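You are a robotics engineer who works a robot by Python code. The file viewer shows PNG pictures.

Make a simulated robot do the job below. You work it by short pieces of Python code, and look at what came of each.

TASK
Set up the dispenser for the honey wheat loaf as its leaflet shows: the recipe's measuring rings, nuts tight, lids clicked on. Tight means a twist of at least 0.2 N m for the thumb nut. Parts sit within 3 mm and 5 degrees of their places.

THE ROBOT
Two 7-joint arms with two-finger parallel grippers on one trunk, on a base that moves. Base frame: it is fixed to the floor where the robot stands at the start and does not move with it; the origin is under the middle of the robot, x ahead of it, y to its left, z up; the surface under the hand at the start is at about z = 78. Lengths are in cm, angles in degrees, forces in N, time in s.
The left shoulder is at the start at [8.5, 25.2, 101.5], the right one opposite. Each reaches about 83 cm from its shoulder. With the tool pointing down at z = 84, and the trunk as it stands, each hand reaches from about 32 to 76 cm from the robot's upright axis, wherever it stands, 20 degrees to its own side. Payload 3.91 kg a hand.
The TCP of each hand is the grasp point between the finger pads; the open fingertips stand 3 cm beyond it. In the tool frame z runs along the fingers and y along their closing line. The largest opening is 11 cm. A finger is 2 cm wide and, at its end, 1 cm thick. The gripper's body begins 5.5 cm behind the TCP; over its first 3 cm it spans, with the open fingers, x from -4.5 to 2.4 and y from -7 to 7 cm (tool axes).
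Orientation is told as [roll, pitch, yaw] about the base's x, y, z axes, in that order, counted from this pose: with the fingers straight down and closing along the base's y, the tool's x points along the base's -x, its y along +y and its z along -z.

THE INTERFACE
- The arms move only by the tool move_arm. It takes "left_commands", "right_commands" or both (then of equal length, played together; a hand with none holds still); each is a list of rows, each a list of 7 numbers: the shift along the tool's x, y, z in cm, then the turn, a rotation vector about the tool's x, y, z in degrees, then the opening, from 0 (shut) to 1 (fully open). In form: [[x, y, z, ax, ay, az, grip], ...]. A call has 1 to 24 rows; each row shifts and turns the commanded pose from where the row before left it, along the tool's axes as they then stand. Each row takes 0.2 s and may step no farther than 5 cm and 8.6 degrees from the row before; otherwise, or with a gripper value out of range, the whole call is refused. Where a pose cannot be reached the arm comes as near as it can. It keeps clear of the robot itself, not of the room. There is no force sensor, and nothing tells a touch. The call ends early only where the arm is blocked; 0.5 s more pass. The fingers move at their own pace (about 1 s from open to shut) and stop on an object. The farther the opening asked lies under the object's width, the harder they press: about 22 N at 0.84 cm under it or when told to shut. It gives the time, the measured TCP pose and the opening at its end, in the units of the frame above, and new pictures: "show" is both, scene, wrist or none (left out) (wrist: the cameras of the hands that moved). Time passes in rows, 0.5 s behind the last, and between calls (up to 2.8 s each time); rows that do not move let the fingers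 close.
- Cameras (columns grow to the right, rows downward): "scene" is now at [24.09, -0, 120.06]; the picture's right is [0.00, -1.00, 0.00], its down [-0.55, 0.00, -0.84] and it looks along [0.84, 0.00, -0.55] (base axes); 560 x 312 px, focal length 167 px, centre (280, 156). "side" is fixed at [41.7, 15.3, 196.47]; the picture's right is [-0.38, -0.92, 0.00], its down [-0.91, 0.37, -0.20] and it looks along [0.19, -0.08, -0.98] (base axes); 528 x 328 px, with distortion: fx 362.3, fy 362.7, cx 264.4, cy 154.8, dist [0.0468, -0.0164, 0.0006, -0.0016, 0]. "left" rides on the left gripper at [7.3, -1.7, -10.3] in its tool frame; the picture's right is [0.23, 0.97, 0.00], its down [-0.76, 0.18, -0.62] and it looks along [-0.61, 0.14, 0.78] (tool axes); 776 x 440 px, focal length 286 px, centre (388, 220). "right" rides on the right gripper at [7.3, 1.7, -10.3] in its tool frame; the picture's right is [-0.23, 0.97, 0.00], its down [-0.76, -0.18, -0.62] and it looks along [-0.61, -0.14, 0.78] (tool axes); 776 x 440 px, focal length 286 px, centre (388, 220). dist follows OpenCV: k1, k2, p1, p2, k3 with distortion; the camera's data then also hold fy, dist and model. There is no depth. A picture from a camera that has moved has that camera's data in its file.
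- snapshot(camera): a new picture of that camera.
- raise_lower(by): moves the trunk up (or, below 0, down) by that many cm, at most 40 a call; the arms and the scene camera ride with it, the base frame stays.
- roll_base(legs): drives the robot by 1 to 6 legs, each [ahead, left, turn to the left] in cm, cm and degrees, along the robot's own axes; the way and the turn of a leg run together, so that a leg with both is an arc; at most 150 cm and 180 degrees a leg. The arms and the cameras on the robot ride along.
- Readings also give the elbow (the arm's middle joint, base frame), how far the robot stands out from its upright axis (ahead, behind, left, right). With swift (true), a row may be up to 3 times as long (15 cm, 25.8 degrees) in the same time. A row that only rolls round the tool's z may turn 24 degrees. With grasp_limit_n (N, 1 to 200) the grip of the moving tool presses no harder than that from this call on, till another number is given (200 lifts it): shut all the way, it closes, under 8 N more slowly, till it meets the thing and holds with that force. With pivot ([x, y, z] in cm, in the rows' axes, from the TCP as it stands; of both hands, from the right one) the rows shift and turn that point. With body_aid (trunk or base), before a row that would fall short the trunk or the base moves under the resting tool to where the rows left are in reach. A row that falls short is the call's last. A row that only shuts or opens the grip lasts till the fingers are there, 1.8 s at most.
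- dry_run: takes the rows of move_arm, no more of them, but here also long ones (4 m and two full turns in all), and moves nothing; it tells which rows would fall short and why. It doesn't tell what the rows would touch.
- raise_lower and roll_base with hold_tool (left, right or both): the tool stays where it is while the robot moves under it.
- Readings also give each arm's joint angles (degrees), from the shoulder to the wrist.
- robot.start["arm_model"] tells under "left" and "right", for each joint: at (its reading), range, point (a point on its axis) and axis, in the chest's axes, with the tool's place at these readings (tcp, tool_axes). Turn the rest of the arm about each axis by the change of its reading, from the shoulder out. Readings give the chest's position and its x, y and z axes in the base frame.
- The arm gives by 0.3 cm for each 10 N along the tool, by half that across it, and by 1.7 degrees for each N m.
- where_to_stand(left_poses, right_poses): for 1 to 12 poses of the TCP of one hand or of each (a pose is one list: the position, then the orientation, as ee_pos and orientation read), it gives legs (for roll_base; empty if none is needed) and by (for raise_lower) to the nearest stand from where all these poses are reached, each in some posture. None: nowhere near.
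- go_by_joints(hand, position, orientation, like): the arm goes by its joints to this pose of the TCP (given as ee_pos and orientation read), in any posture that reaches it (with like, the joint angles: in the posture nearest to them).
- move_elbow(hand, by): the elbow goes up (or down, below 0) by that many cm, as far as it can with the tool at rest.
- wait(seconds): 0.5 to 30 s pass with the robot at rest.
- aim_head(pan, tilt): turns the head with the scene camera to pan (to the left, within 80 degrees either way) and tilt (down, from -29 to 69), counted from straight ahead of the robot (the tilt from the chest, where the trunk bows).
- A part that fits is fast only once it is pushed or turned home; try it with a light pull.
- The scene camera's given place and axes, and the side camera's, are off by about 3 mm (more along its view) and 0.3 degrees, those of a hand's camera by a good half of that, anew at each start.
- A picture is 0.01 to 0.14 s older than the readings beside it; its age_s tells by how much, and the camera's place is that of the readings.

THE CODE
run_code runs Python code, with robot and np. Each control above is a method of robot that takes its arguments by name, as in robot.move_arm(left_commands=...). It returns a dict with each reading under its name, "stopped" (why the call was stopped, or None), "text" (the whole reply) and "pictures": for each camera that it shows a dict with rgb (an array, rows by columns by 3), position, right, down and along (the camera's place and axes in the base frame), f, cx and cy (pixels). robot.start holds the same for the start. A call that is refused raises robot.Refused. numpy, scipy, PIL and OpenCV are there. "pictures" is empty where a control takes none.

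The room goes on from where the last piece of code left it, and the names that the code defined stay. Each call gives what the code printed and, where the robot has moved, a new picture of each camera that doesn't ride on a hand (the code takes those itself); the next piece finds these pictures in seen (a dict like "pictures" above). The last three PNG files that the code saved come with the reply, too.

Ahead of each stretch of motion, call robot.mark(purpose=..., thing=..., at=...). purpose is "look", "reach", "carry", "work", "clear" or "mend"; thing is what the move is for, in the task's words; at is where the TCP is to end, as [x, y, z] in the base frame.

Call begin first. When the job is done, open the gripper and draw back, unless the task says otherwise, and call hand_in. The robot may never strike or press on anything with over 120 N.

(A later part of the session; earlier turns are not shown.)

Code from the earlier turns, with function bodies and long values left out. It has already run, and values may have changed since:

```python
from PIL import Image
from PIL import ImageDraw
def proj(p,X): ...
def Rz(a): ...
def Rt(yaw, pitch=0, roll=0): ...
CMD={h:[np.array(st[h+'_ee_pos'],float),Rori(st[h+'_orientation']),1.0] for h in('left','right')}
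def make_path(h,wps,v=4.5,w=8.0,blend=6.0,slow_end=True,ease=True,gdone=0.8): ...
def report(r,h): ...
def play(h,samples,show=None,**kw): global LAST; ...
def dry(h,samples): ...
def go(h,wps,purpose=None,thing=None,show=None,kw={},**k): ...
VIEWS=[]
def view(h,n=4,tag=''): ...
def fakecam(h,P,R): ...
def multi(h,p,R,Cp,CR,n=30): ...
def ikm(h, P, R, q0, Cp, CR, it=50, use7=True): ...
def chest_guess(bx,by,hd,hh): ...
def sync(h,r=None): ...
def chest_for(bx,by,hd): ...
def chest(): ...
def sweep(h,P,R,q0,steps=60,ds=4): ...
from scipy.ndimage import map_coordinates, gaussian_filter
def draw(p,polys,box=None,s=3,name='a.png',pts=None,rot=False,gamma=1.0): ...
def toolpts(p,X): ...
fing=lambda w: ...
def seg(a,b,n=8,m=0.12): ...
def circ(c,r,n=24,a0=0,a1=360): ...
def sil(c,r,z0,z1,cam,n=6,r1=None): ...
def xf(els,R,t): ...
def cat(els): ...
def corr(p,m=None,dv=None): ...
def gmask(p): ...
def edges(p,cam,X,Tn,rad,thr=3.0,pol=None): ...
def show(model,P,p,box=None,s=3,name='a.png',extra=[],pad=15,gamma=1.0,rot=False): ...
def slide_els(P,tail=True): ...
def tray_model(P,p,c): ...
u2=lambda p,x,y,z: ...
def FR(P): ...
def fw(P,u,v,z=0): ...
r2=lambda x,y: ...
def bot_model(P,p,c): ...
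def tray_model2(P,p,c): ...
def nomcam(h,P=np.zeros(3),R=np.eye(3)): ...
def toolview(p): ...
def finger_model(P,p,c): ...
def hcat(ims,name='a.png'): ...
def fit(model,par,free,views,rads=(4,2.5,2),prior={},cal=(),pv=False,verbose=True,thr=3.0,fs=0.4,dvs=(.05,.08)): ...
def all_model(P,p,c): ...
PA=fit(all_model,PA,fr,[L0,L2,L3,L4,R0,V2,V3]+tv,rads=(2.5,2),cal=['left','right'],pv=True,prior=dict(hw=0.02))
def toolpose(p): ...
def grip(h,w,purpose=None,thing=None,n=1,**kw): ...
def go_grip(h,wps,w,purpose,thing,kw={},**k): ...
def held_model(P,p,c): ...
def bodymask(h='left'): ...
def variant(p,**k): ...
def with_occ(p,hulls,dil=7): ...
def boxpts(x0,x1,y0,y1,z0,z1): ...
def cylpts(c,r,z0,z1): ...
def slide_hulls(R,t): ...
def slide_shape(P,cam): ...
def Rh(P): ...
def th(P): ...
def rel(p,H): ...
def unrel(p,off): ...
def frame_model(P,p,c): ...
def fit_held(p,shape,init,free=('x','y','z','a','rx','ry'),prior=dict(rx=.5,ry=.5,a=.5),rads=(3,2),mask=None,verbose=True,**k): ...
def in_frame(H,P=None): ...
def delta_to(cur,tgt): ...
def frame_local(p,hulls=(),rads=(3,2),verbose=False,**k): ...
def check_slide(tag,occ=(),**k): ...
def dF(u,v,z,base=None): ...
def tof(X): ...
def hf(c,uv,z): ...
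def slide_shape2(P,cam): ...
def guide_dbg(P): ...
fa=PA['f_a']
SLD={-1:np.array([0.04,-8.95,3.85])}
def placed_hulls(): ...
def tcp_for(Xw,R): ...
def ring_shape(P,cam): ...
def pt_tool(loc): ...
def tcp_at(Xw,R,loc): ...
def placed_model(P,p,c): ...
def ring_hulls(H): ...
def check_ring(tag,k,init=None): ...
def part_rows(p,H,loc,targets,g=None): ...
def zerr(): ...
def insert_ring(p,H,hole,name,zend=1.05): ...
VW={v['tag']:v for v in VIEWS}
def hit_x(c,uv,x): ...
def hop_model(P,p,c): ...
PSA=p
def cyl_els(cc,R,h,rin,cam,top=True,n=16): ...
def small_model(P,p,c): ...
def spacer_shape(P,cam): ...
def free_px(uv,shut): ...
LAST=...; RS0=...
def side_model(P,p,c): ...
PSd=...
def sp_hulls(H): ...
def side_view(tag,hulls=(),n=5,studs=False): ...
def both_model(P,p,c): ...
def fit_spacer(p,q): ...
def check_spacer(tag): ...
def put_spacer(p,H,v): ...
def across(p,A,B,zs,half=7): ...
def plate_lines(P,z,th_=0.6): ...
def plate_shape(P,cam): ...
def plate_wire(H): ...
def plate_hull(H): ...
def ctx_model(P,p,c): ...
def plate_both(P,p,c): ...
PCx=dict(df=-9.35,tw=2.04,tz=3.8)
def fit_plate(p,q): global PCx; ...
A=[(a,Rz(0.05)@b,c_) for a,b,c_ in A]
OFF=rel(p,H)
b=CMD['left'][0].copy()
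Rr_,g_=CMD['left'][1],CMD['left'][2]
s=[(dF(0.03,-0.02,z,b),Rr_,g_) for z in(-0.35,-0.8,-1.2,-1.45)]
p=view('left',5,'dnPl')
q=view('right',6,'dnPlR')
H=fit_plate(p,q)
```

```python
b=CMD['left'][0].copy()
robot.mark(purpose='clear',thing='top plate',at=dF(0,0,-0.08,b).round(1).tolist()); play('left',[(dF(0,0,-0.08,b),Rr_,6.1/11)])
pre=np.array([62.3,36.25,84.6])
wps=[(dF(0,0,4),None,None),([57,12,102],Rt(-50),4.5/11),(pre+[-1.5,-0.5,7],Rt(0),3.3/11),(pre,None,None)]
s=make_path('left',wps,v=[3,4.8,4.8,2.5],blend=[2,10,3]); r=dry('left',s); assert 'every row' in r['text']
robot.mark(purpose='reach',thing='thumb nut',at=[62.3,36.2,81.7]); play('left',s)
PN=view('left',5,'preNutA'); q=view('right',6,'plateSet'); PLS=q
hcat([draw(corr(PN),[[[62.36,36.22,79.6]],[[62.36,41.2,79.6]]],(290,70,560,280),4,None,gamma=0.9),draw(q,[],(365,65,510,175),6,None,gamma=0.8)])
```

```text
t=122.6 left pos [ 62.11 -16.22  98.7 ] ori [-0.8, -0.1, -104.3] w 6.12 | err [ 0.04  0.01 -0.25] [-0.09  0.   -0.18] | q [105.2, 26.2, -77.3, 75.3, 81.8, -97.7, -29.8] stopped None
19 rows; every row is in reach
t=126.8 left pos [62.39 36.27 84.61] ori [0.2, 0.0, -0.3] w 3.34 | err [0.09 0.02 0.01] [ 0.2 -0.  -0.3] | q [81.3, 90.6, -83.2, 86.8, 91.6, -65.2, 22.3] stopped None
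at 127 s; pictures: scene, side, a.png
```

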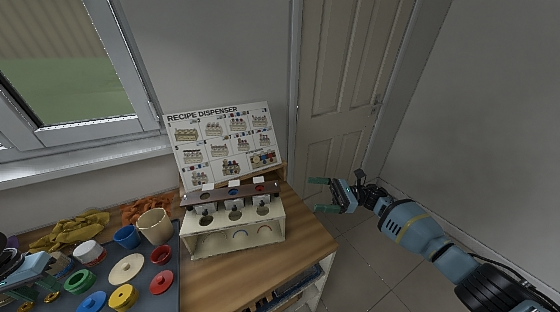

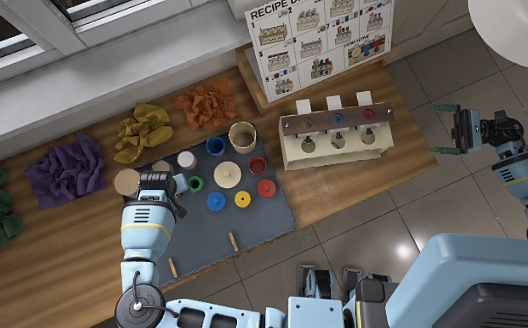

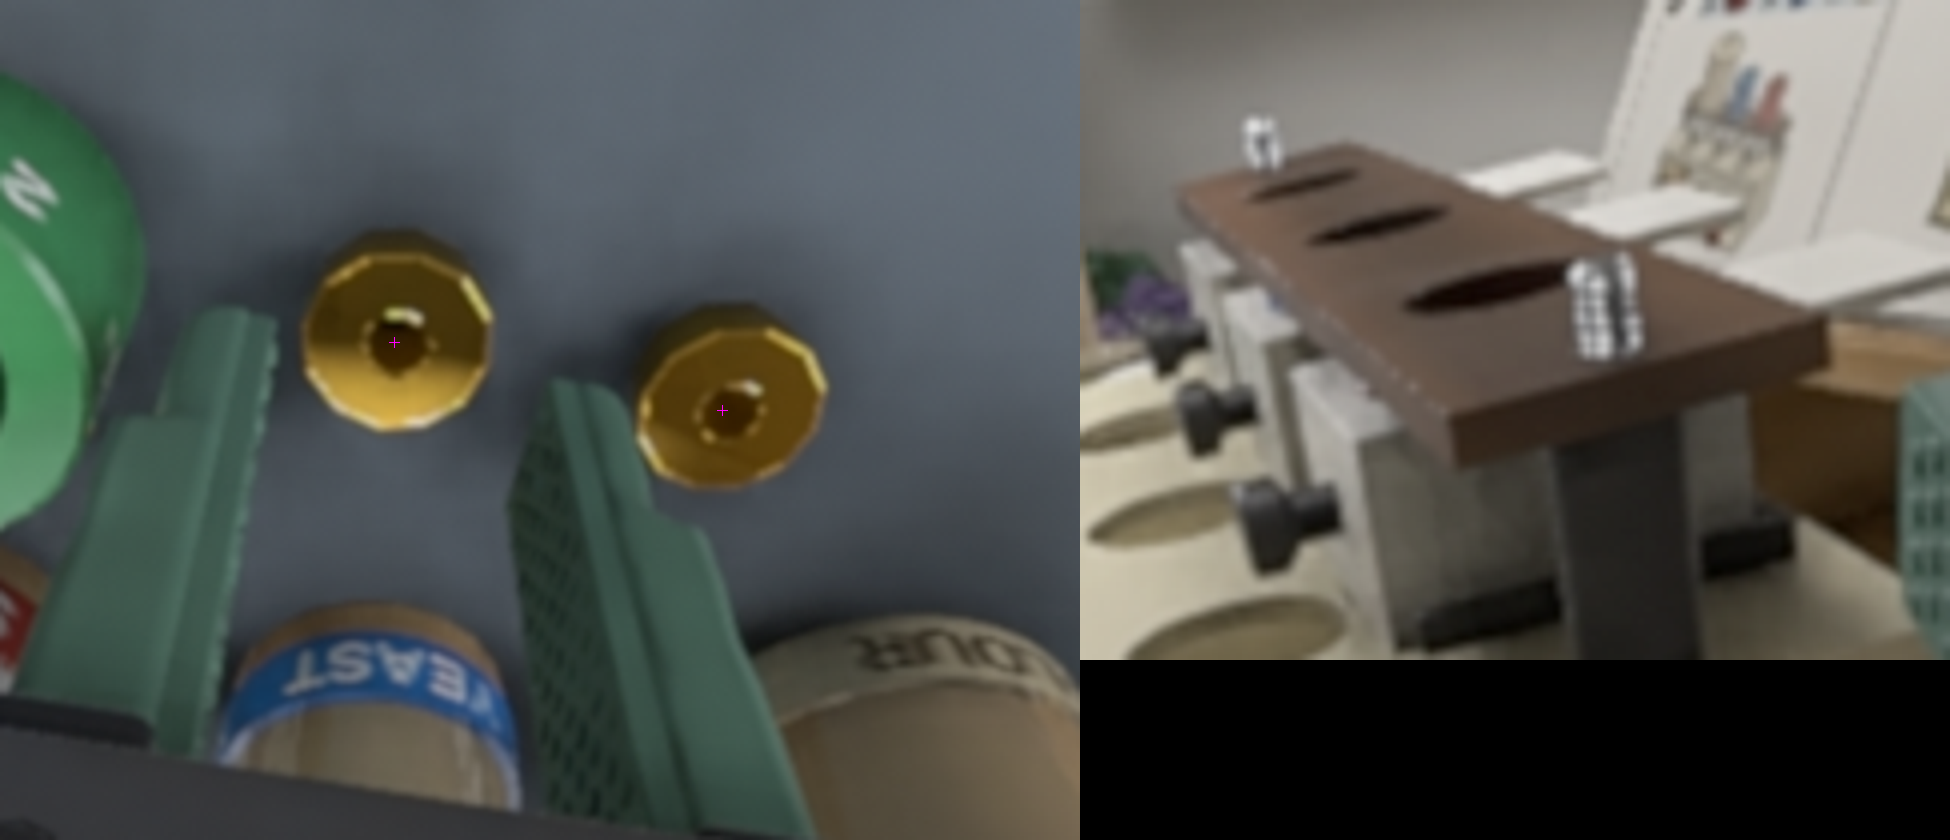

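```python
def poly_els(cc,R,ph,z,sel=None,n=3):
    e=[]
    for k in range(12):
        a0,a1=np.radians(ph+30*k),np.radians(ph+30*k+30)
        if sel is None or sel(ph+30*k+15): e+=[seg([cc[0]+R*np.cos(a0),cc[1]+R*np.sin(a0),z],[cc[0]+R*np.cos(a1),cc[1]+R*np.sin(a1),z],n,0.2)]
    return e
adiff=lambda a,b:abs((a-b+180)%360-180)
def nut_model(P,p,c):
    e=[]
    for k in p['nuts']:
        cc=[P['n%sx'%k],P['n%sy'%k]]; a=np.degrees(np.arctan2(c['position'][1]-cc[1],c['position'][0]-cc[0])); ph0=p['ph0'][k]; d=P['n%sa'%k]-ph0
        e+=poly_els(cc,P['nR'],P['n%sa'%k],P['nz'],lambda x:adiff(x-d,p['aa'][k])>80)+poly_els(cc,P['nR'],P['n%sa'%k],P['nz']-P['nh'],lambda x:adiff(x-d,p['aa'][k])<62)
    return e
def rectify(p,cc,z,half=1.8,n=360):
    xs=np.linspace(half,-half,n); X=np.stack(np.meshgrid(cc[0]+xs,cc[1]+xs,indexing='ij')+[np.full((n,n),z)],-1).reshape(-1,3) if False else np.array([[cc[0]+a,cc[1]+b,z] for a in xs for b in xs])
    uv=proj(corr(p),X)-0.5; return Image.fromarray(np.clip(np.stack([map_coordinates(p['rgb'][...,k].astype(float),[uv[:,1],uv[:,0]],order=3) for k in range(3)],-1),0,255).reshape(n,n,3).astype(np.uint8))
best=None
for ph in(0,10,20):
    PNt=dict(nAx=62.36,nAy=36.27,nBx=62.36,nBy=41.3,nz=79.6,nR=1.36,nh=1.0,nAa=ph,nBa=ph)
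    vs=[variant(v,nuts='AB',ph0=dict(A=ph,B=ph),aa={k:np.degrees(np.arctan2(v['position'][1]-PNt['n%sy'%k],v['position'][0]-PNt['n%sx'%k])) for k in'AB'}) for v in(PN,PSA)]
    R_=fit(nut_model,PNt,list(PNt),vs,rads=(2.5,1.5),prior=dict(nAa=20,nBa=20,nz=0.08),pv=True)
hcat([rectify(v,[R_['n%sx'%k],R_['n%sy'%k]],R_['nz']) for v in(PN,PSA) for k in'AB']); show(nut_model,R_,vs[0],name='b.png'); print(toolpose(PN)[0]-PN['cmd'][0])
```

```text
nAx=62.43(0.06) nAy=36.18(0.04) nBx=62.40(0.06) nBy=41.23(0.04) nz=79.67(0.07) nR=1.35(0.01) nh=0.99(0.04) nAa=0.33(2.25) nBa=-0.42(2.42)
  res [('preNutA', 57, 0.43), ('preSpA', 61, 0.15)]
  dv [[-0.04, 0.03, -0.03, -0.02, -0.02, 0.0], [0.04, -0.06, 0.04, 0.03, 0.05, 0.04]]
nAx=62.40(0.06) nAy=36.20(0.04) nBx=62.37(0.06) nBy=41.23(0.04) nz=79.68(0.07) nR=1.38(0.01) nh=0.92(0.04) nAa=5.27(1.89) nBa=2.81(2.33)
  res [('preNutA', 52, 0.24), ('preSpA', 64, 0.21)]
  dv [[-0.04, 0.02, -0.03, -0.01, -0.02, 0.01], [0.05, -0.05, 0.03, 0.03, 0.06, 0.03]]
nAx=62.40(0.06) nAy=36.20(0.04) nBx=62.38(0.06) nBy=41.23(0.04) nz=79.68(0.07) nR=1.38(0.01) nh=0.91(0.04) nAa=25.95(1.81) nBa=29.66(2.31)
  res [('preNutA', 53, 0.24), ('preSpA', 60, 0.14)]
  dv [[-0.04, 0.02, -0.02, -0.01, -0.02, -0.01], [0.05, -0.04, 0.03, 0.03, 0.05, 0.04]]
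[ 0.12  0.01 -0.04]
at 127 s; pictures: a.png, b.png
```

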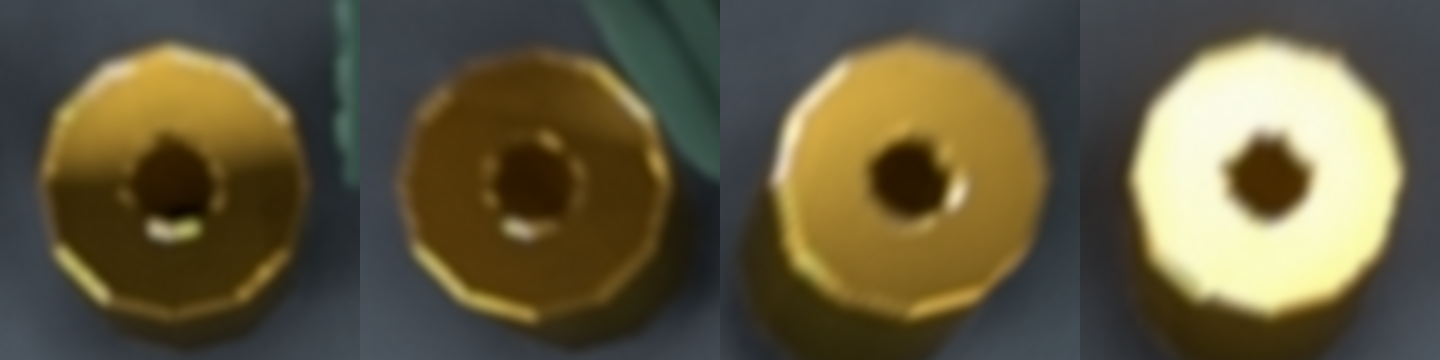

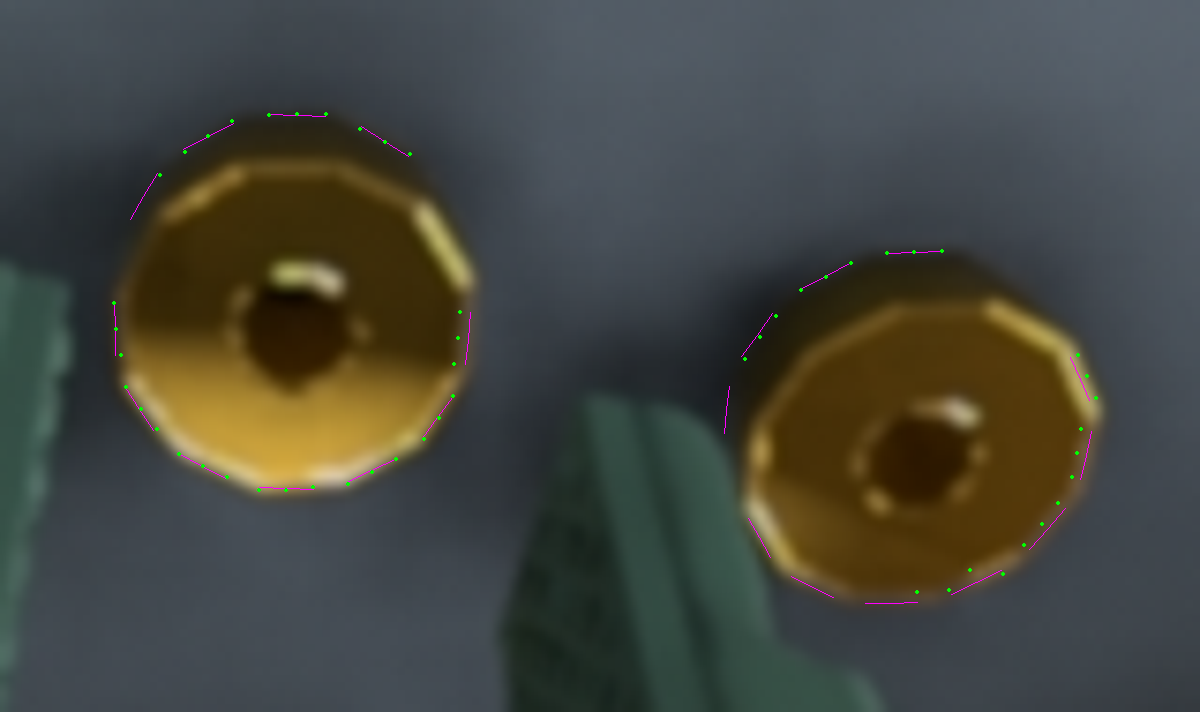

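```python
r=go_grip('left',[([62.3,36.19,83.2],Rt(15),3.25/11),([62.3,36.19,81.85],None,None)],1.4,'reach','thumb nut',v=1.3,blend=0)
G10=view('left',5,'gripNutA')
def nut_shape(P,cam):
    a=np.degrees(np.arctan2(cam[1],cam[0]))
    # part frame: +x away from the camera side; flats face +-y
    return poly_els([0,0],P['nR'],15,0,lambda x:adiff(x,0)<70)+poly_els([0,0],P['nR'],15,-P['nh'],lambda x:adiff(x,180)<40)
PA.update(nR=1.38,nh=1.0)
H,g=fit_held(G10,nut_shape,dict(x=62.42,y=36.2,z=79.62,a=15,rx=0,ry=0),free=('x','y','nR','nh'),rads=(4,2,1.5)); print(rel(G10,H)[0],toolpose(G10)[0])
OFF=rel(G10,H)
show(held_model,H,g,name='a.png',pad=35,gamma=0.7)
```

```text
t=128.7 left pos [62.39 36.19 81.73] ori [0.3, -0.1, 14.7] w 2.5 | err [ 0.09  0.   -0.12] [ 0.32 -0.02 -0.3 ] | q [78.4, 88.2, -84.1, 84.1, 91.8, -61.6, 36.8] stopped None
x=62.46(0.04) y=36.24(0.02) nR=1.37(0.03) nh=1.06(0.16)
  res [('gripNutA', 24, 0.2)]
[0.03 0.03 2.26] [62.5  36.21 81.88]
at 129 s; pictures: scene, side, a.png
```

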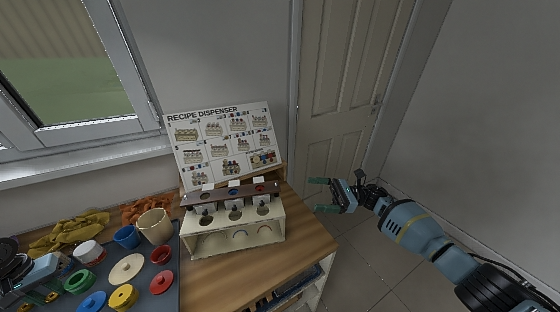

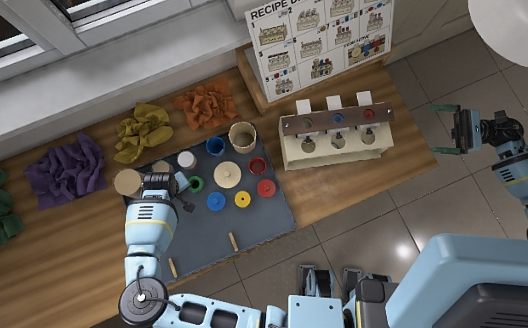

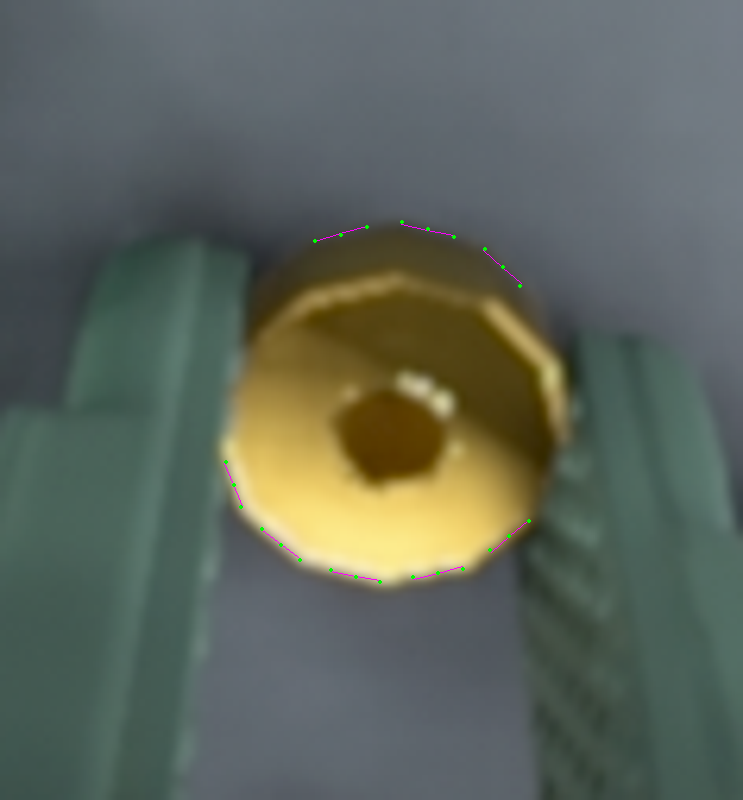

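```python
Rn0=Rt(80); hov=tcp_at(fw(PA,0.05,-14.8,6.5),Rn0,[0,0,-1.0])
wps=[(CMD['left'][0]+[-0.5,0,7],None,None),(fw(PA,-5,15,12.5),Rt(45),None),(hov+Rz(fa)@[-0.5,2.5,2.2],Rn0,None),(hov,Rn0,None)]
s=make_path('left',wps,v=[3.5,4.8,4.8,1.6],blend=[3,12,2.4]); r=dry('left',s); assert 'every row' in r['text']
robot.mark(purpose='carry',thing='thumb nut',at=hov.round(1).tolist()); play('left',s); print(LAST['text'].split('\n')[6])
p=view('left',5,'hovN2'); q=view('right',6,'hovN2R'); q['dv']=VW.get('dnPlR',VIEWS[-6]).get('dv',RS0['dv']).copy(); H0=unrel(p,OFF)
def nut_wire(H): return [circ([0,0,z],r,13,15,374.99)[0]@Rh(H).T+th(H) for z,r in((0,1.38),(-1,1.38),(0,0.4))]
PLT=dict(x=fw(PA,-0.05,0,4.75)[0],y=fw(PA,-0.05,0,4.75)[1],z=PA['f_z']+4.75,a=fa,rx=0,ry=0)
stl=[np.array([fw(PA,0,v,4.75),fw(PA,0,v,6.05)]) for v in(14.8,-14.8)]
hcat([draw(corr(p),nut_wire(H0)+plate_wire(PLT)+stl,(280,70,520,290),4,None,gamma=0.7),draw(corr(q),nut_wire(H0)+stl,(410,70,500,160),10,None,gamma=0.8)])
```

```text
20 rows; every row is in reach
t=133.1 left pos [ 58.13 -30.53 101.36] ori [-0.1, 0.2, 79.6] w 2.5 | err [-0.18  0.07  0.02] [-0.21 -0.06 -0.4 ] | q [110.5, -0.1, -78.4, 47.5, 80.4, -96.8, 153.1] stopped None
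right_ee_pos: [47.92, -41.44, 97.16]
at 133 s; pictures: scene, side, a.png
```

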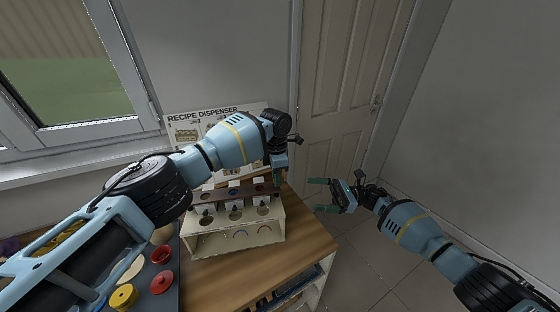

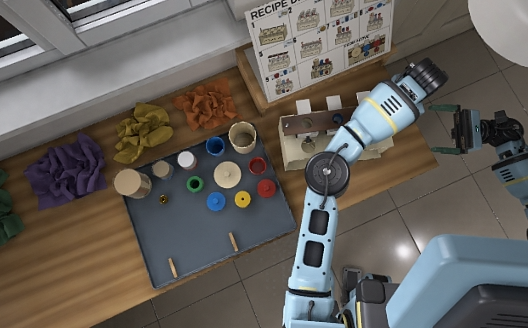

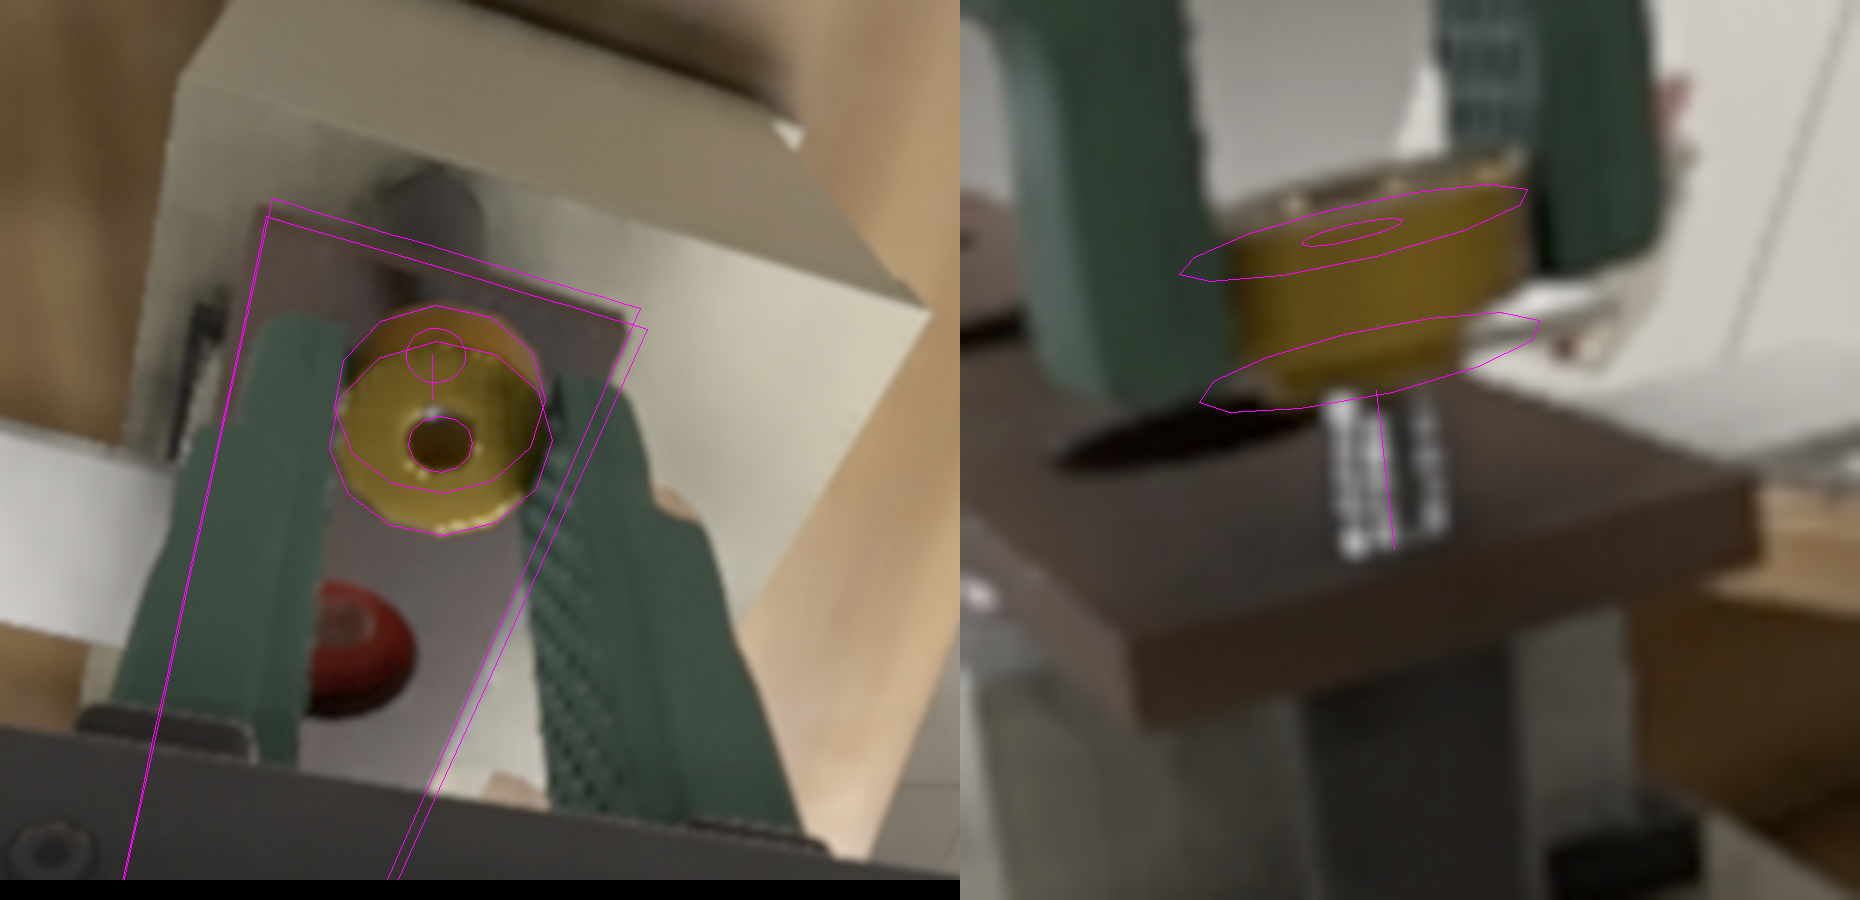

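```python
def top_model(P,p,c):
    """deck + seated plate, for any view"""
    R,t=FR(PA); cam=R.T@(c['position']-t); hl,uf,ub=PA['d_hl'],-9.32,PA['d_b']; e=[]
    w,l,zt,tk=PA['p_hw'],PA['p_hl'],P['pz'],PA['p_t']; pu,pv=P['pu'],P['pv']
    E=p.get('parts',('deck','plate','holes'))
    if 'deck' in E:
        e+=[seg([uf,-hl,0],[uf,hl,0],40,0.02)]
        for s in(1,-1):
            if s*cam[1]<hl+12 and (p['hand']=='left' or s==-1): e+=[seg([uf,s*hl,0],[-3.5,s*hl,0],12,0.05)]
            if p['hand']=='left' and s*cam[1]>0: e+=[seg([ub,s*(hl-0.1),0],[ub,s*13.2,0],5),seg([2.0,s*hl,0],[ub,s*hl,0],4)]
    if 'holes' in E:
        for v in(-9,0,9):
            cc=np.array([PA['h_u'],v,0]); a=np.degrees(np.arctan2(*(cam-cc)[1::-1])); e+=[circ(cc,PA['h_r'],12,a-80,a+80)]
    if 'plate' in E:
        for s in(1,-1):
            e+=[seg([pu+s*w,pv-l,zt-(tk if s*cam[0]>w else 0)],[pu+s*w,pv+l,zt-(tk if s*cam[0]>w else 0)],48,0.02)]
            e+=[seg([pu-w,pv+s*l,zt-(tk if s*cam[1]>l else 0)],[pu+w,pv+s*l,zt-(tk if s*cam[1]>l else 0)],12)]
            if s*cam[1]>l and p['hand']=='right': e+=[seg([pu-w,pv+s*l,zt],[pu+w,pv+s*l,zt],12),seg([pu-w,pv+s*l,zt],[pu-w,pv+s*l,zt-tk],3,.25),seg([pu+w,pv+s*l,zt],[pu+w,pv+s*l,zt-tk],3,.25)]
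    return xf(e,R,t)
def nut_hull(H): return [cylpts([0,0],1.42,-1.3,0.1)@Rh(H).T+th(H)]
PTp=dict(pz=4.75,pu=-0.03,pv=0.0)
PLS['dv']=RS0['dv'].copy(); PLS.pop('mask',None); with_occ(p,nut_hull(H0)); 
PTp=fit(top_model,PTp,list(PTp),[PLS,p],rads=(3,2,1.5),pv=True,dvs=(.1,.12),prior=dict(pu=.05,pv=.05,pz=.1))
hcat([show(top_model,PTp,p,(280,50,560,290),3,None,gamma=0.7),show(top_model,PTp,PLS,(345,75,515,215),5,None,gamma=0.7)])
```

```text
pz=4.84(0.03) pu=0.00(0.02) pv=0.08(0.02)
  res [('plateSet', 198, 0.11), ('hovN2', 41, 0.12)]
  dv [[-0.11, 0.11, 0.06, -0.05, 0.06, 0.12], [0.12, 0.06, -0.08, -0.06, 0.02, 0.05]]
at 133 s; pictures: a.png
```

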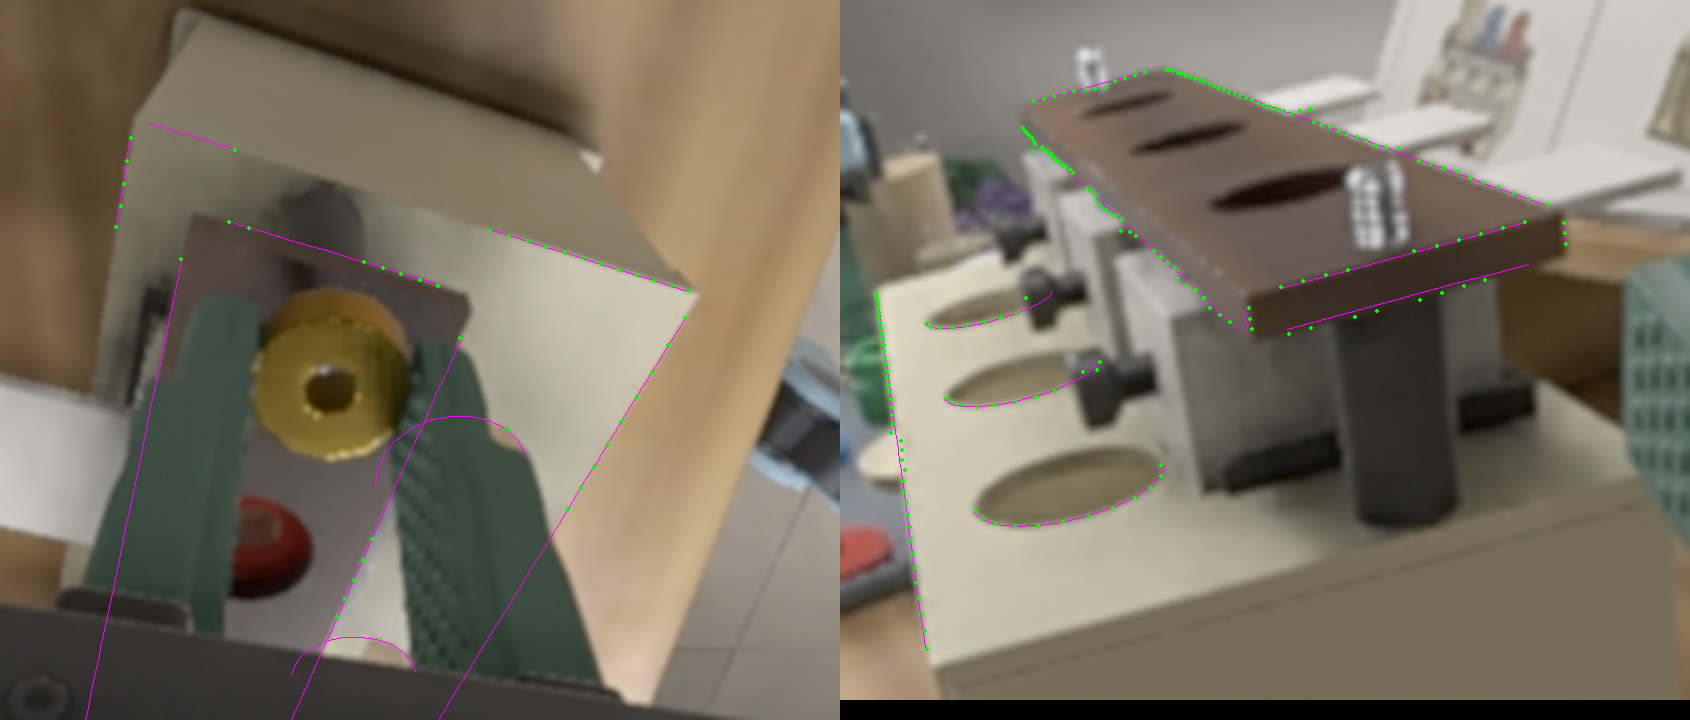

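```python
PA['p_t']=0.76; PA['p_hl']=16.0; PTp['pv']=0.03
def side_reg(q,hulls=(),parts=('deck','holes','plate')):
    q['dv']=PLS['dv'].copy(); q['parts']=parts; with_occ(q,hulls); fit(top_model,PTp,[],[q],rads=(2,1.5),pv=True,dvs=(.12,.15),verbose=False); return q
def left_hulls(p):
    Pt,R=toolpose(p); w=p['width']/2
    return [boxpts(-1.1,1.1,s*w,s*(w+1.8),-5.5,3.05)@R.T+Pt for s in(1,-1)]+[boxpts(-4.5,2.4,-5.5,5.5,-12,-5.5)@R.T+Pt]
def siderect(q,uv0,z0,z1,half=2.5,sc=120,gain=1.3,marks=()):
    c=corr(q); P0=fw(PA,*uv0); d=P0-c['position']; n=np.cross(d,[0,0,1]); n/=np.linalg.norm(n)
    xs=np.linspace(-half,half,int(2*half*sc)); zs=np.linspace(z1,z0,int((z1-z0)*sc))
    X=P0+xs[None,:,None]*n+zs[:,None,None]*np.array([0,0,1.]); uv=proj(c,X.reshape(-1,3))-0.5
    im=np.stack([map_coordinates(q['rgb'][...,k].astype(float),[uv[:,1],uv[:,0]],order=3) for k in range(3)],-1).reshape(len(zs),len(xs),3)
    im=Image.fromarray((255*np.clip(im*gain/255,0,1)**0.8).astype(np.uint8)); dr=ImageDraw.Draw(im); W,Hh=im.size
    for y in range(0,Hh,12): dr.line([W/2,y,W/2,y+3],fill=(255,0,255))
    for z in np.arange(np.ceil(z0*2)/2,z1,0.5): y=(z1-z)*sc; dr.line([0,y,14,y],fill=(255,0,0)); dr.text((16,y-5),f'{z:.1f}',fill=(255,0,0)); dr.line([W-14,y,W,y],fill=(255,0,0))
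    for x in np.arange(-np.floor(half),half,0.5): dr.line([W/2+x*sc,Hh-10,W/2+x*sc,Hh],fill=(255,0,0))
    return im
side_reg(q,left_hulls(p)+nut_hull(H0)); print(q['dv'])
H,g=fit_held(p,nut_shape,unrel(p,OFF),free=('x','y'),rads=(2,1.5)); print('left only',in_frame(H)[0], 'tcp',tof(toolpose(p)[0]))
hcat([siderect(q,(0,-14.8),4,8.5,sc=160),siderect(PLS,(0,-14.8),4,8.5,sc=160)])
```

```text
[-0.12  0.11  0.09 -0.05  0.03  0.11]
x=57.97(0.02) y=-30.71(0.01)
  res [('hovN2', 24, 0.32)]
left only [ -0.24 -14.96   7.42] tcp [ -0.19 -14.87   9.67]
at 133 s; pictures: a.png
```

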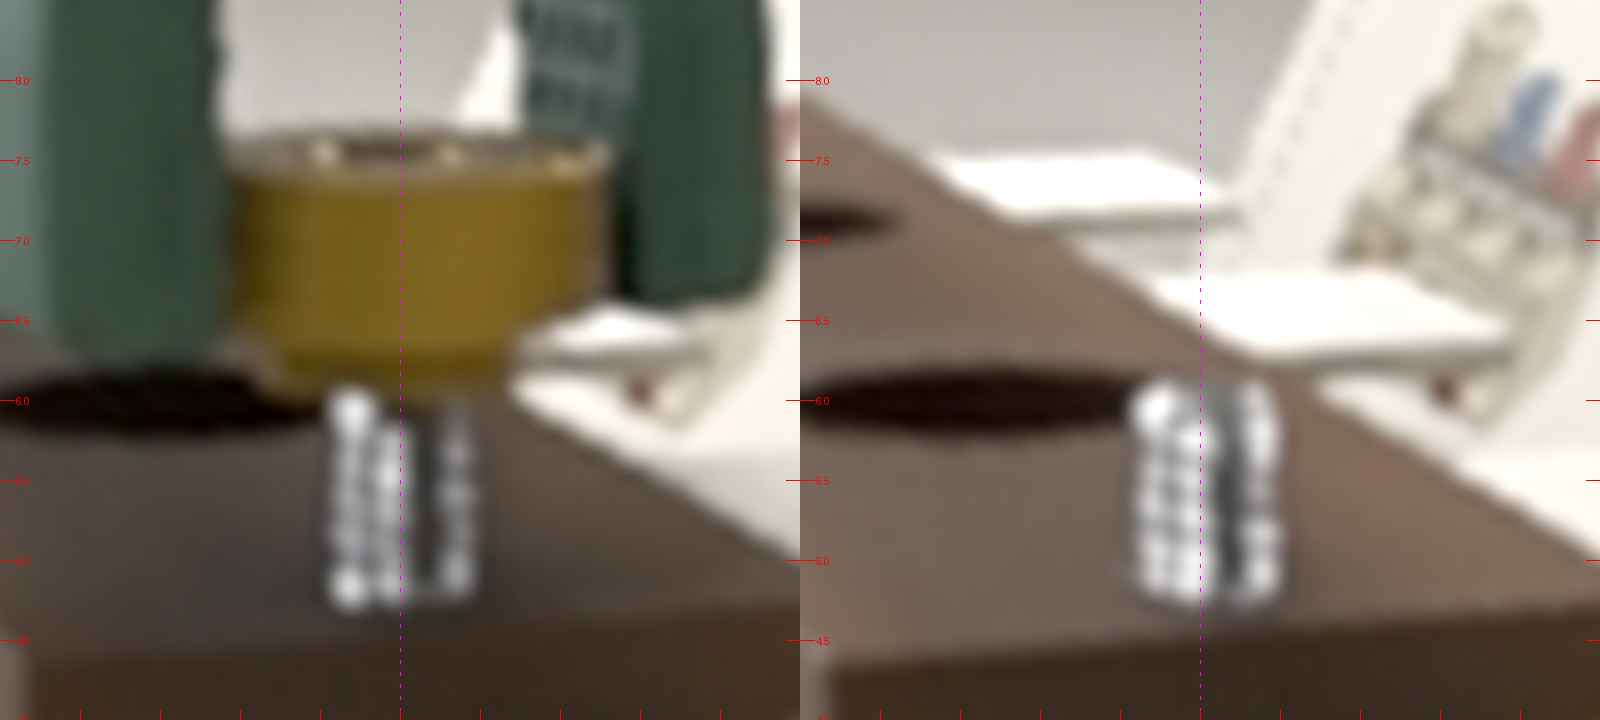

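```python
def nut_both(P,p,c):
    R=Rh(P); cam=R.T@(c['position']-th(P))
    if p['hand']=='left': return xf(nut_shape(P,cam),R,th(P))
    a=np.degrees(np.arctan2(cam[1],cam[0]))
    return xf([circ([0,0,0],P['nR']-0.03,10,a+135,a+225),circ([0,0,0],P['nR']-0.03,10,a-45,a+45)],R,th(P))
def fit_nut(p,q,verbose=True):
    H0=unrel(p,OFF); g=variant(p,mask=bodymask()); q2=variant(q); q2.pop('mask')
    return fit(nut_both,{**PA,**H0},['x','y','z'],[g,q2],rads=(2,1.5),prior=dict(x=.3,y=.3,z=.3),verbose=verbose),g,q2
H,g,q2=fit_nut(p,q); print(in_frame(H)[0],rel(p,H)[0]); OFF=rel(p,H)
A=part_rows(p,H,[0,0,-1.4],[([-0.1,-14.9,6.2],(0,0)),([0,-14.8,6.18],(0,0))])
robot.mark(purpose='carry',thing='thumb nut',at=A[-1][0].round(1).tolist()); play('left',A)
def check_nut(tag,vv,z0=4,z1=8.5):
    p=view('left',5,tag); H0=unrel(p,OFF); with_occ(p,nut_hull(H0)); fit(top_model,PTp,[],[p],rads=(3,2,1.5),pv=True,dvs=(.1,.12))
    q=side_reg(view('right',6,tag+'R'),left_hulls(p)+nut_hull(H0))
    H,g=fit_held(p,nut_shape,unrel(p,OFF),free=('x','y'),rads=(2,1.5),verbose=False)
    print('nut top',in_frame(H),'rel',rel(p,H)[0],'tcp',tof(toolpose(p)[0]),'side dv',q['dv'])
    hcat([show(held_model,H,g,(300,80,490,260),4,None,gamma=0.7,extra=[e[0] for e in top_model(PTp,p,corr(p))]),siderect(q,(0,vv),z0,z1,sc=160)]); return p,q,H
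p,q,H=check_nut('hovN2b',-14.8)
```

```text
x=57.98(0.02) y=-30.80(0.01) z=99.15(0.01)
  res [('hovN2', 24, 0.39), ('hovN2R', 19, 0.27)]
[ -0.2  -15.04   7.57] [0.16 0.03 2.1 ]
t=133.8 left pos [ 58.18 -30.31 101.25] ori [0.2, -0.4, 79.8] w 2.5 | err [-0.41  0.12 -0.09] [ 0.04 -0.24 -0.2 ] | q [110.6, -0.2, -78.4, 46.9, 80.5, -97.4, 152.6] stopped None

  res [('hovN2b', 48, 0.22)]
  dv [[0.04, 0.04, -0.1, -0.09, -0.03, 0.03]]
nut top (array([ -0.12, -14.7 ,   7.62]), array([-0.08, -0.37, 94.27])) rel [0.17 0.04 2.1 ] tcp [ -0.07 -14.54   9.72] side dv [-0.11  0.12  0.08 -0.04  0.02  0.1 ]
at 134 s; pictures: scene, side, a.png
```

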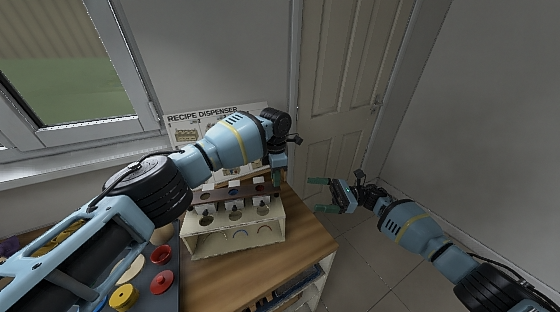

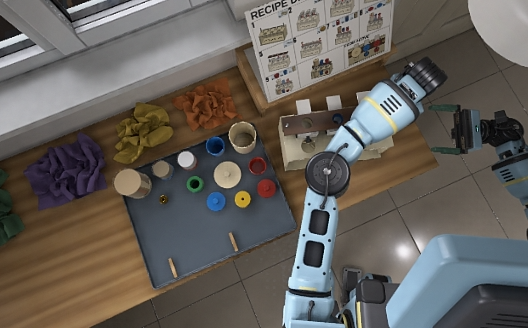

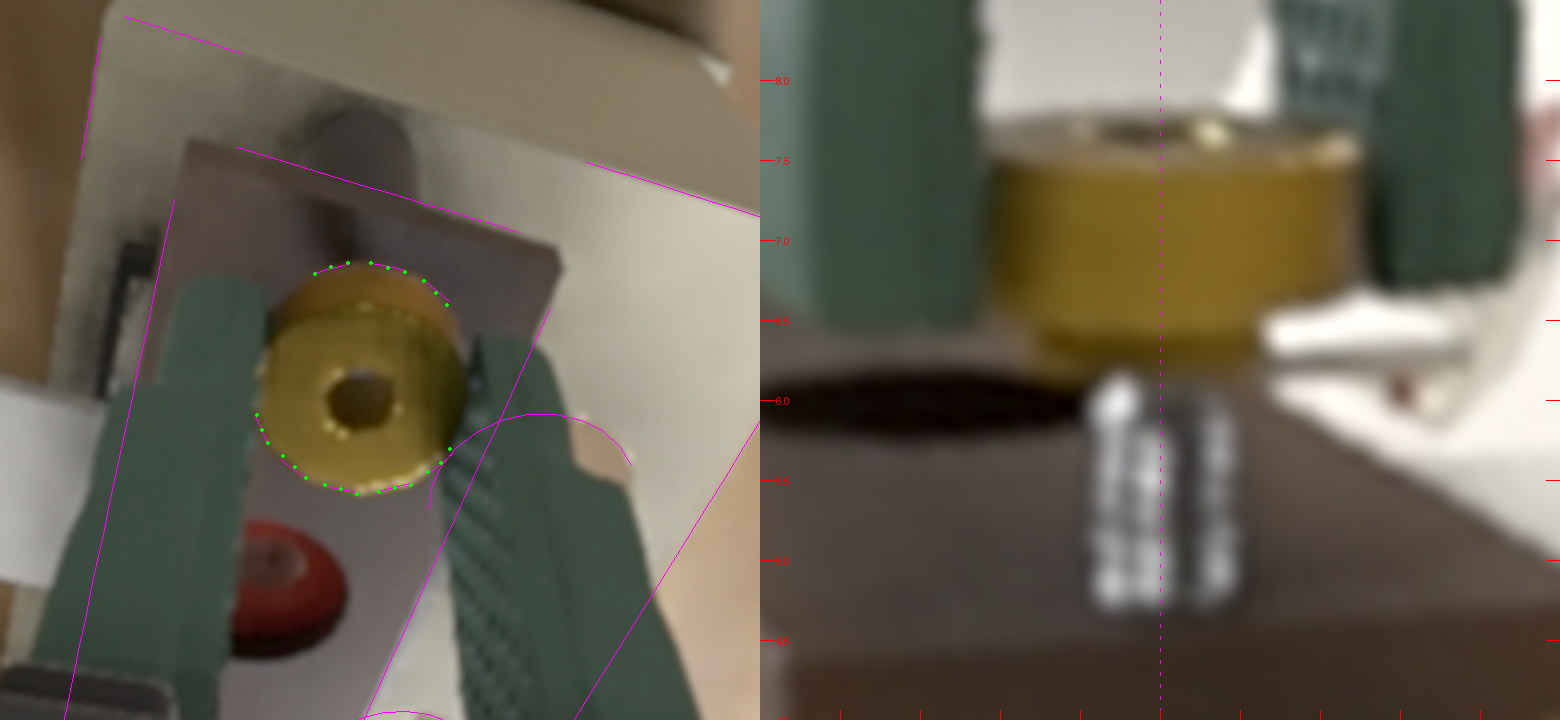

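```python
b=CMD['left'][0].copy(); Rr_,g_=CMD['left'][1],CMD['left'][2]
s=[(dF(*d,b),Rr_,g_) for d in[(0.07,-0.07,-0.08),(0.07,-0.07,-0.3),(0.07,-0.07,-0.55)]]
robot.mark(purpose='carry',thing='thumb nut',at=s[-1][0].round(1).tolist()); play('left',s)
p,q,H=check_nut('onN2',-14.8)
```

```text
t=134.6 left pos [ 58.37 -30.32 100.75] ori [0.2, -0.4, 79.8] w 2.5 | err [-0.27  0.19 -0.04] [ 0.04 -0.24 -0.2 ] | q [110.2, -0.4, -78.5, 46.3, 80.2, -97.0, 152.2] stopped None

  res [('onN2', 39, 0.15)]
  dv [[0.1, 0.04, -0.06, -0.07, 0.01, 0.03]]
nut top (array([  0.02, -14.77,   7.12]), array([-0.01, -0.42, 94.2 ])) rel [0.17 0.04 2.1 ] tcp [  0.06 -14.62   9.22] side dv [-0.11  0.12  0.07 -0.05  0.02  0.11]
at 135 s; pictures: scene, side, a.png
```

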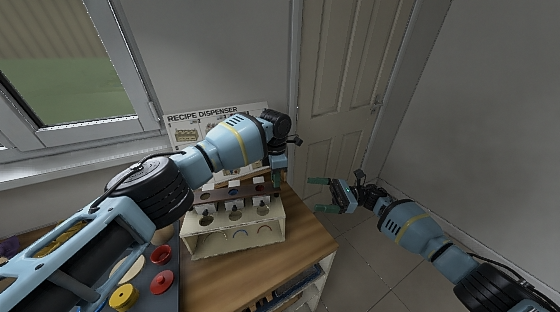

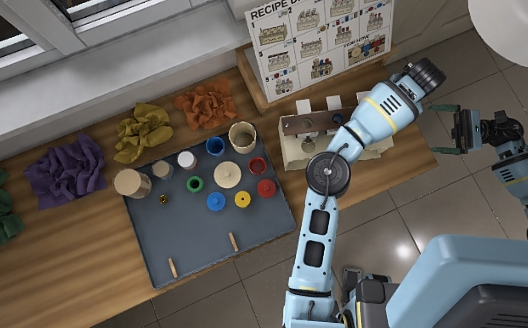

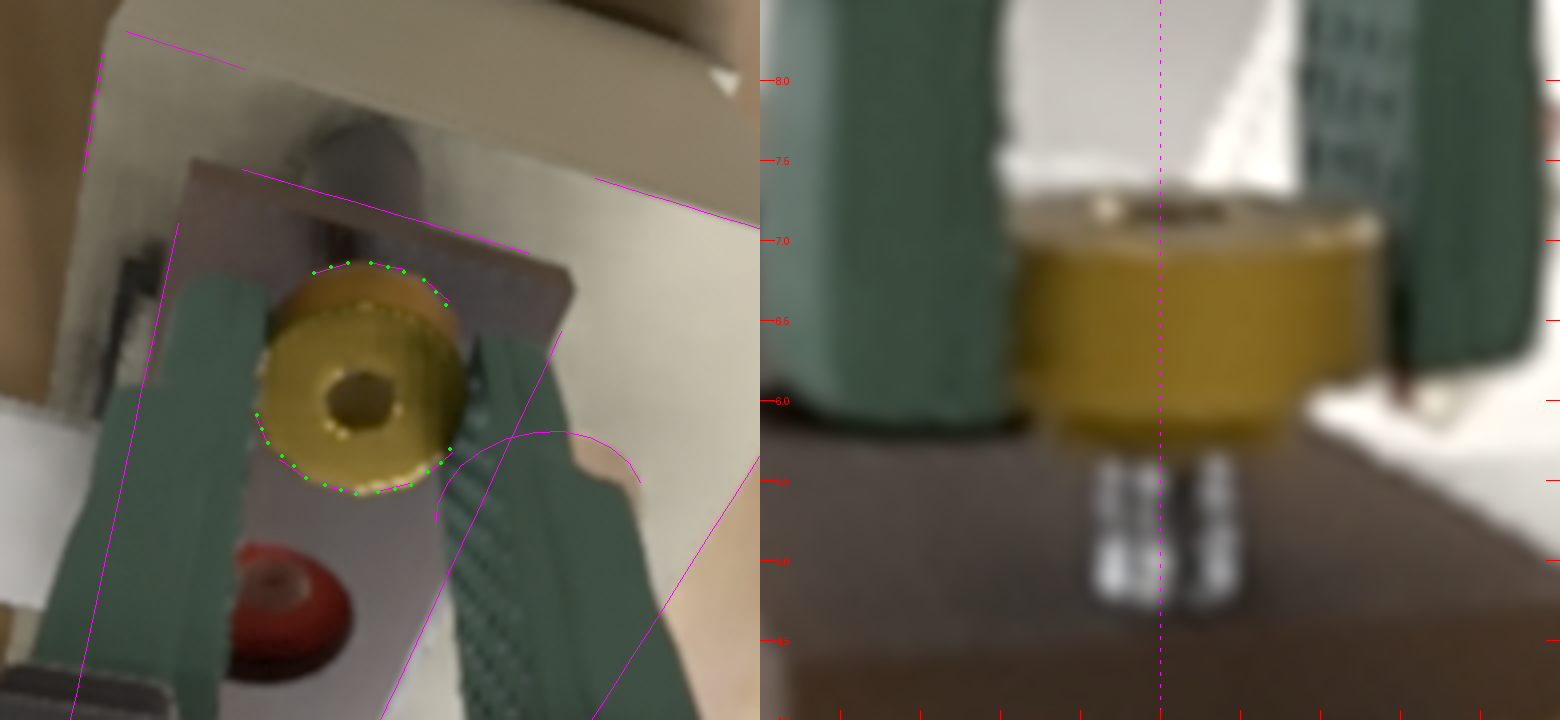

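```python
b=CMD['left'][0].copy()
s=[(dF(*d,b),Rr_,g_) for d in[(-0.02,0,-0.25),(-0.03,0,-0.45)]]
robot.mark(purpose='carry',thing='thumb nut',at=s[-1][0].round(1).tolist()); play('left',s)
p,q,H=check_nut('onN2b',-14.8)
```

```text
t=135.2 left pos [ 58.38 -30.45 100.37] ori [0.2, -0.3, 79.7] w 2.5 | err [-0.23  0.06  0.03] [-0.06 -0.22 -0.3 ] | q [109.8, -0.4, -78.6, 46.4, 79.9, -96.6, 152.3] stopped None

  res [('onN2b', 38, 0.2)]
  dv [[0.11, 0.09, -0.09, -0.11, -0.0, 0.11]]
nut top (array([ -0.03, -14.82,   6.71]), array([-0.09, -0.37, 94.23])) rel [0.18 0.04 2.1 ] tcp [  0.01 -14.65   8.81] side dv [-0.13  0.12  0.11 -0.04  0.05  0.12]
at 135 s; pictures: scene, side, a.png
```

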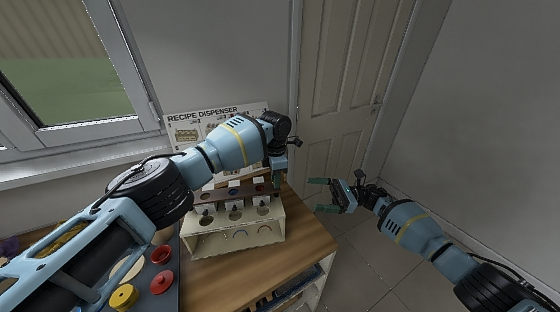

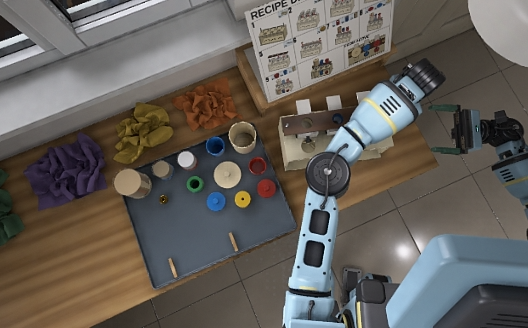

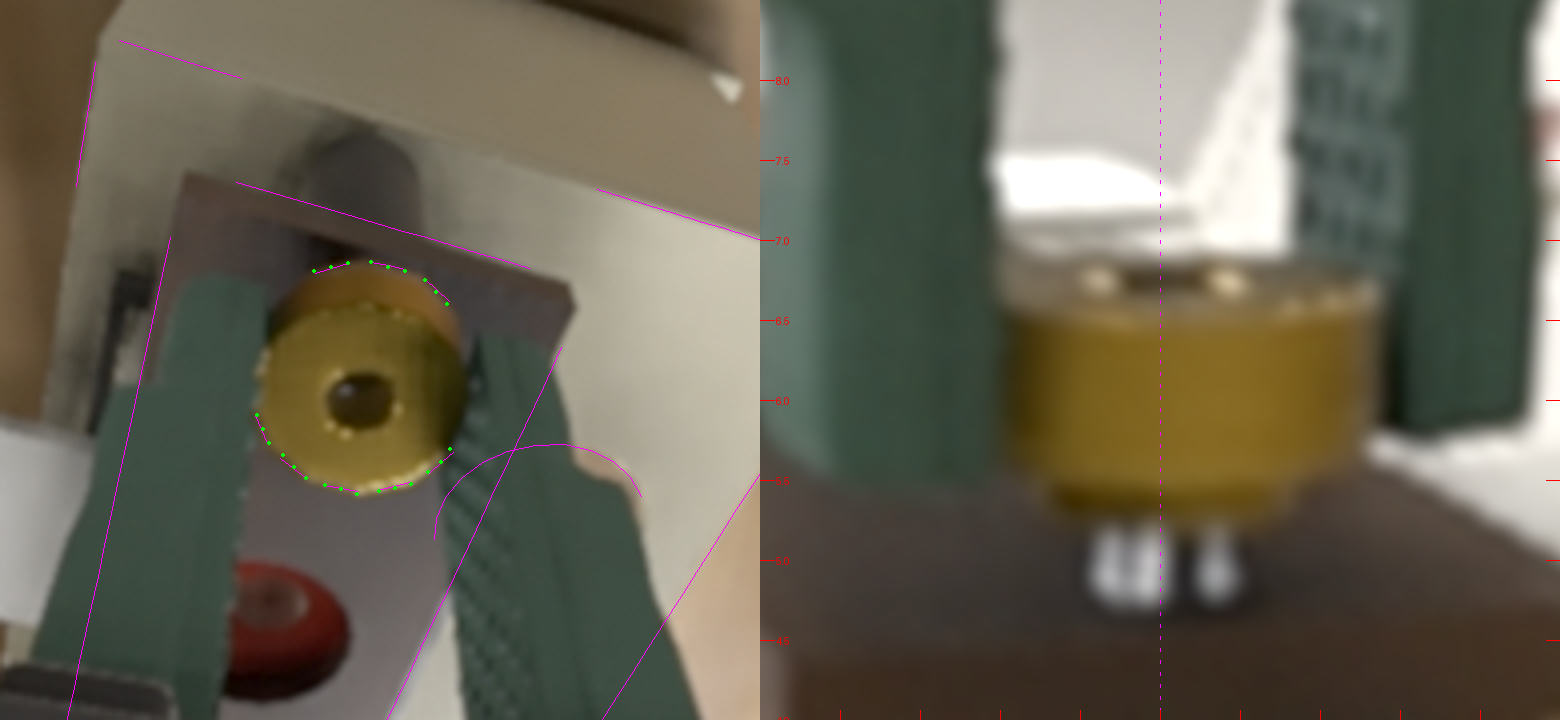

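```python
b=CMD['left'][0].copy()
s=[(dF(*d,b),Rr_,g_) for d in[(0,0,-0.25),(0,0,-0.42)]]
robot.mark(purpose='work',thing='thumb nut',at=s[-1][0].round(1).tolist()); play('left',s)
p,q,H=check_nut('onN2c',-14.8,4,7.5)
```

```text
t=135.8 left pos [ 58.37 -30.44 100.36] ori [0.1, -0.2, 79.7] w 2.5 | err [-0.24  0.07  0.44] [-0.18 -0.3  -0.3 ] | q [109.7, -0.3, -78.5, 46.4, 79.8, -96.5, 152.2] stopped None

  res [('onN2c', 38, 0.18)]
  dv [[0.11, 0.08, -0.1, -0.12, 0.0, 0.11]]
nut top (array([ -0.03, -14.82,   6.71]), array([-0.16, -0.29, 94.21])) rel [0.18 0.04 2.1 ] tcp [  0.01 -14.65   8.81] side dv [-0.22 -0.02  0.05 -0.03  0.02  0.06]
at 136 s; pictures: scene, side, a.png
```

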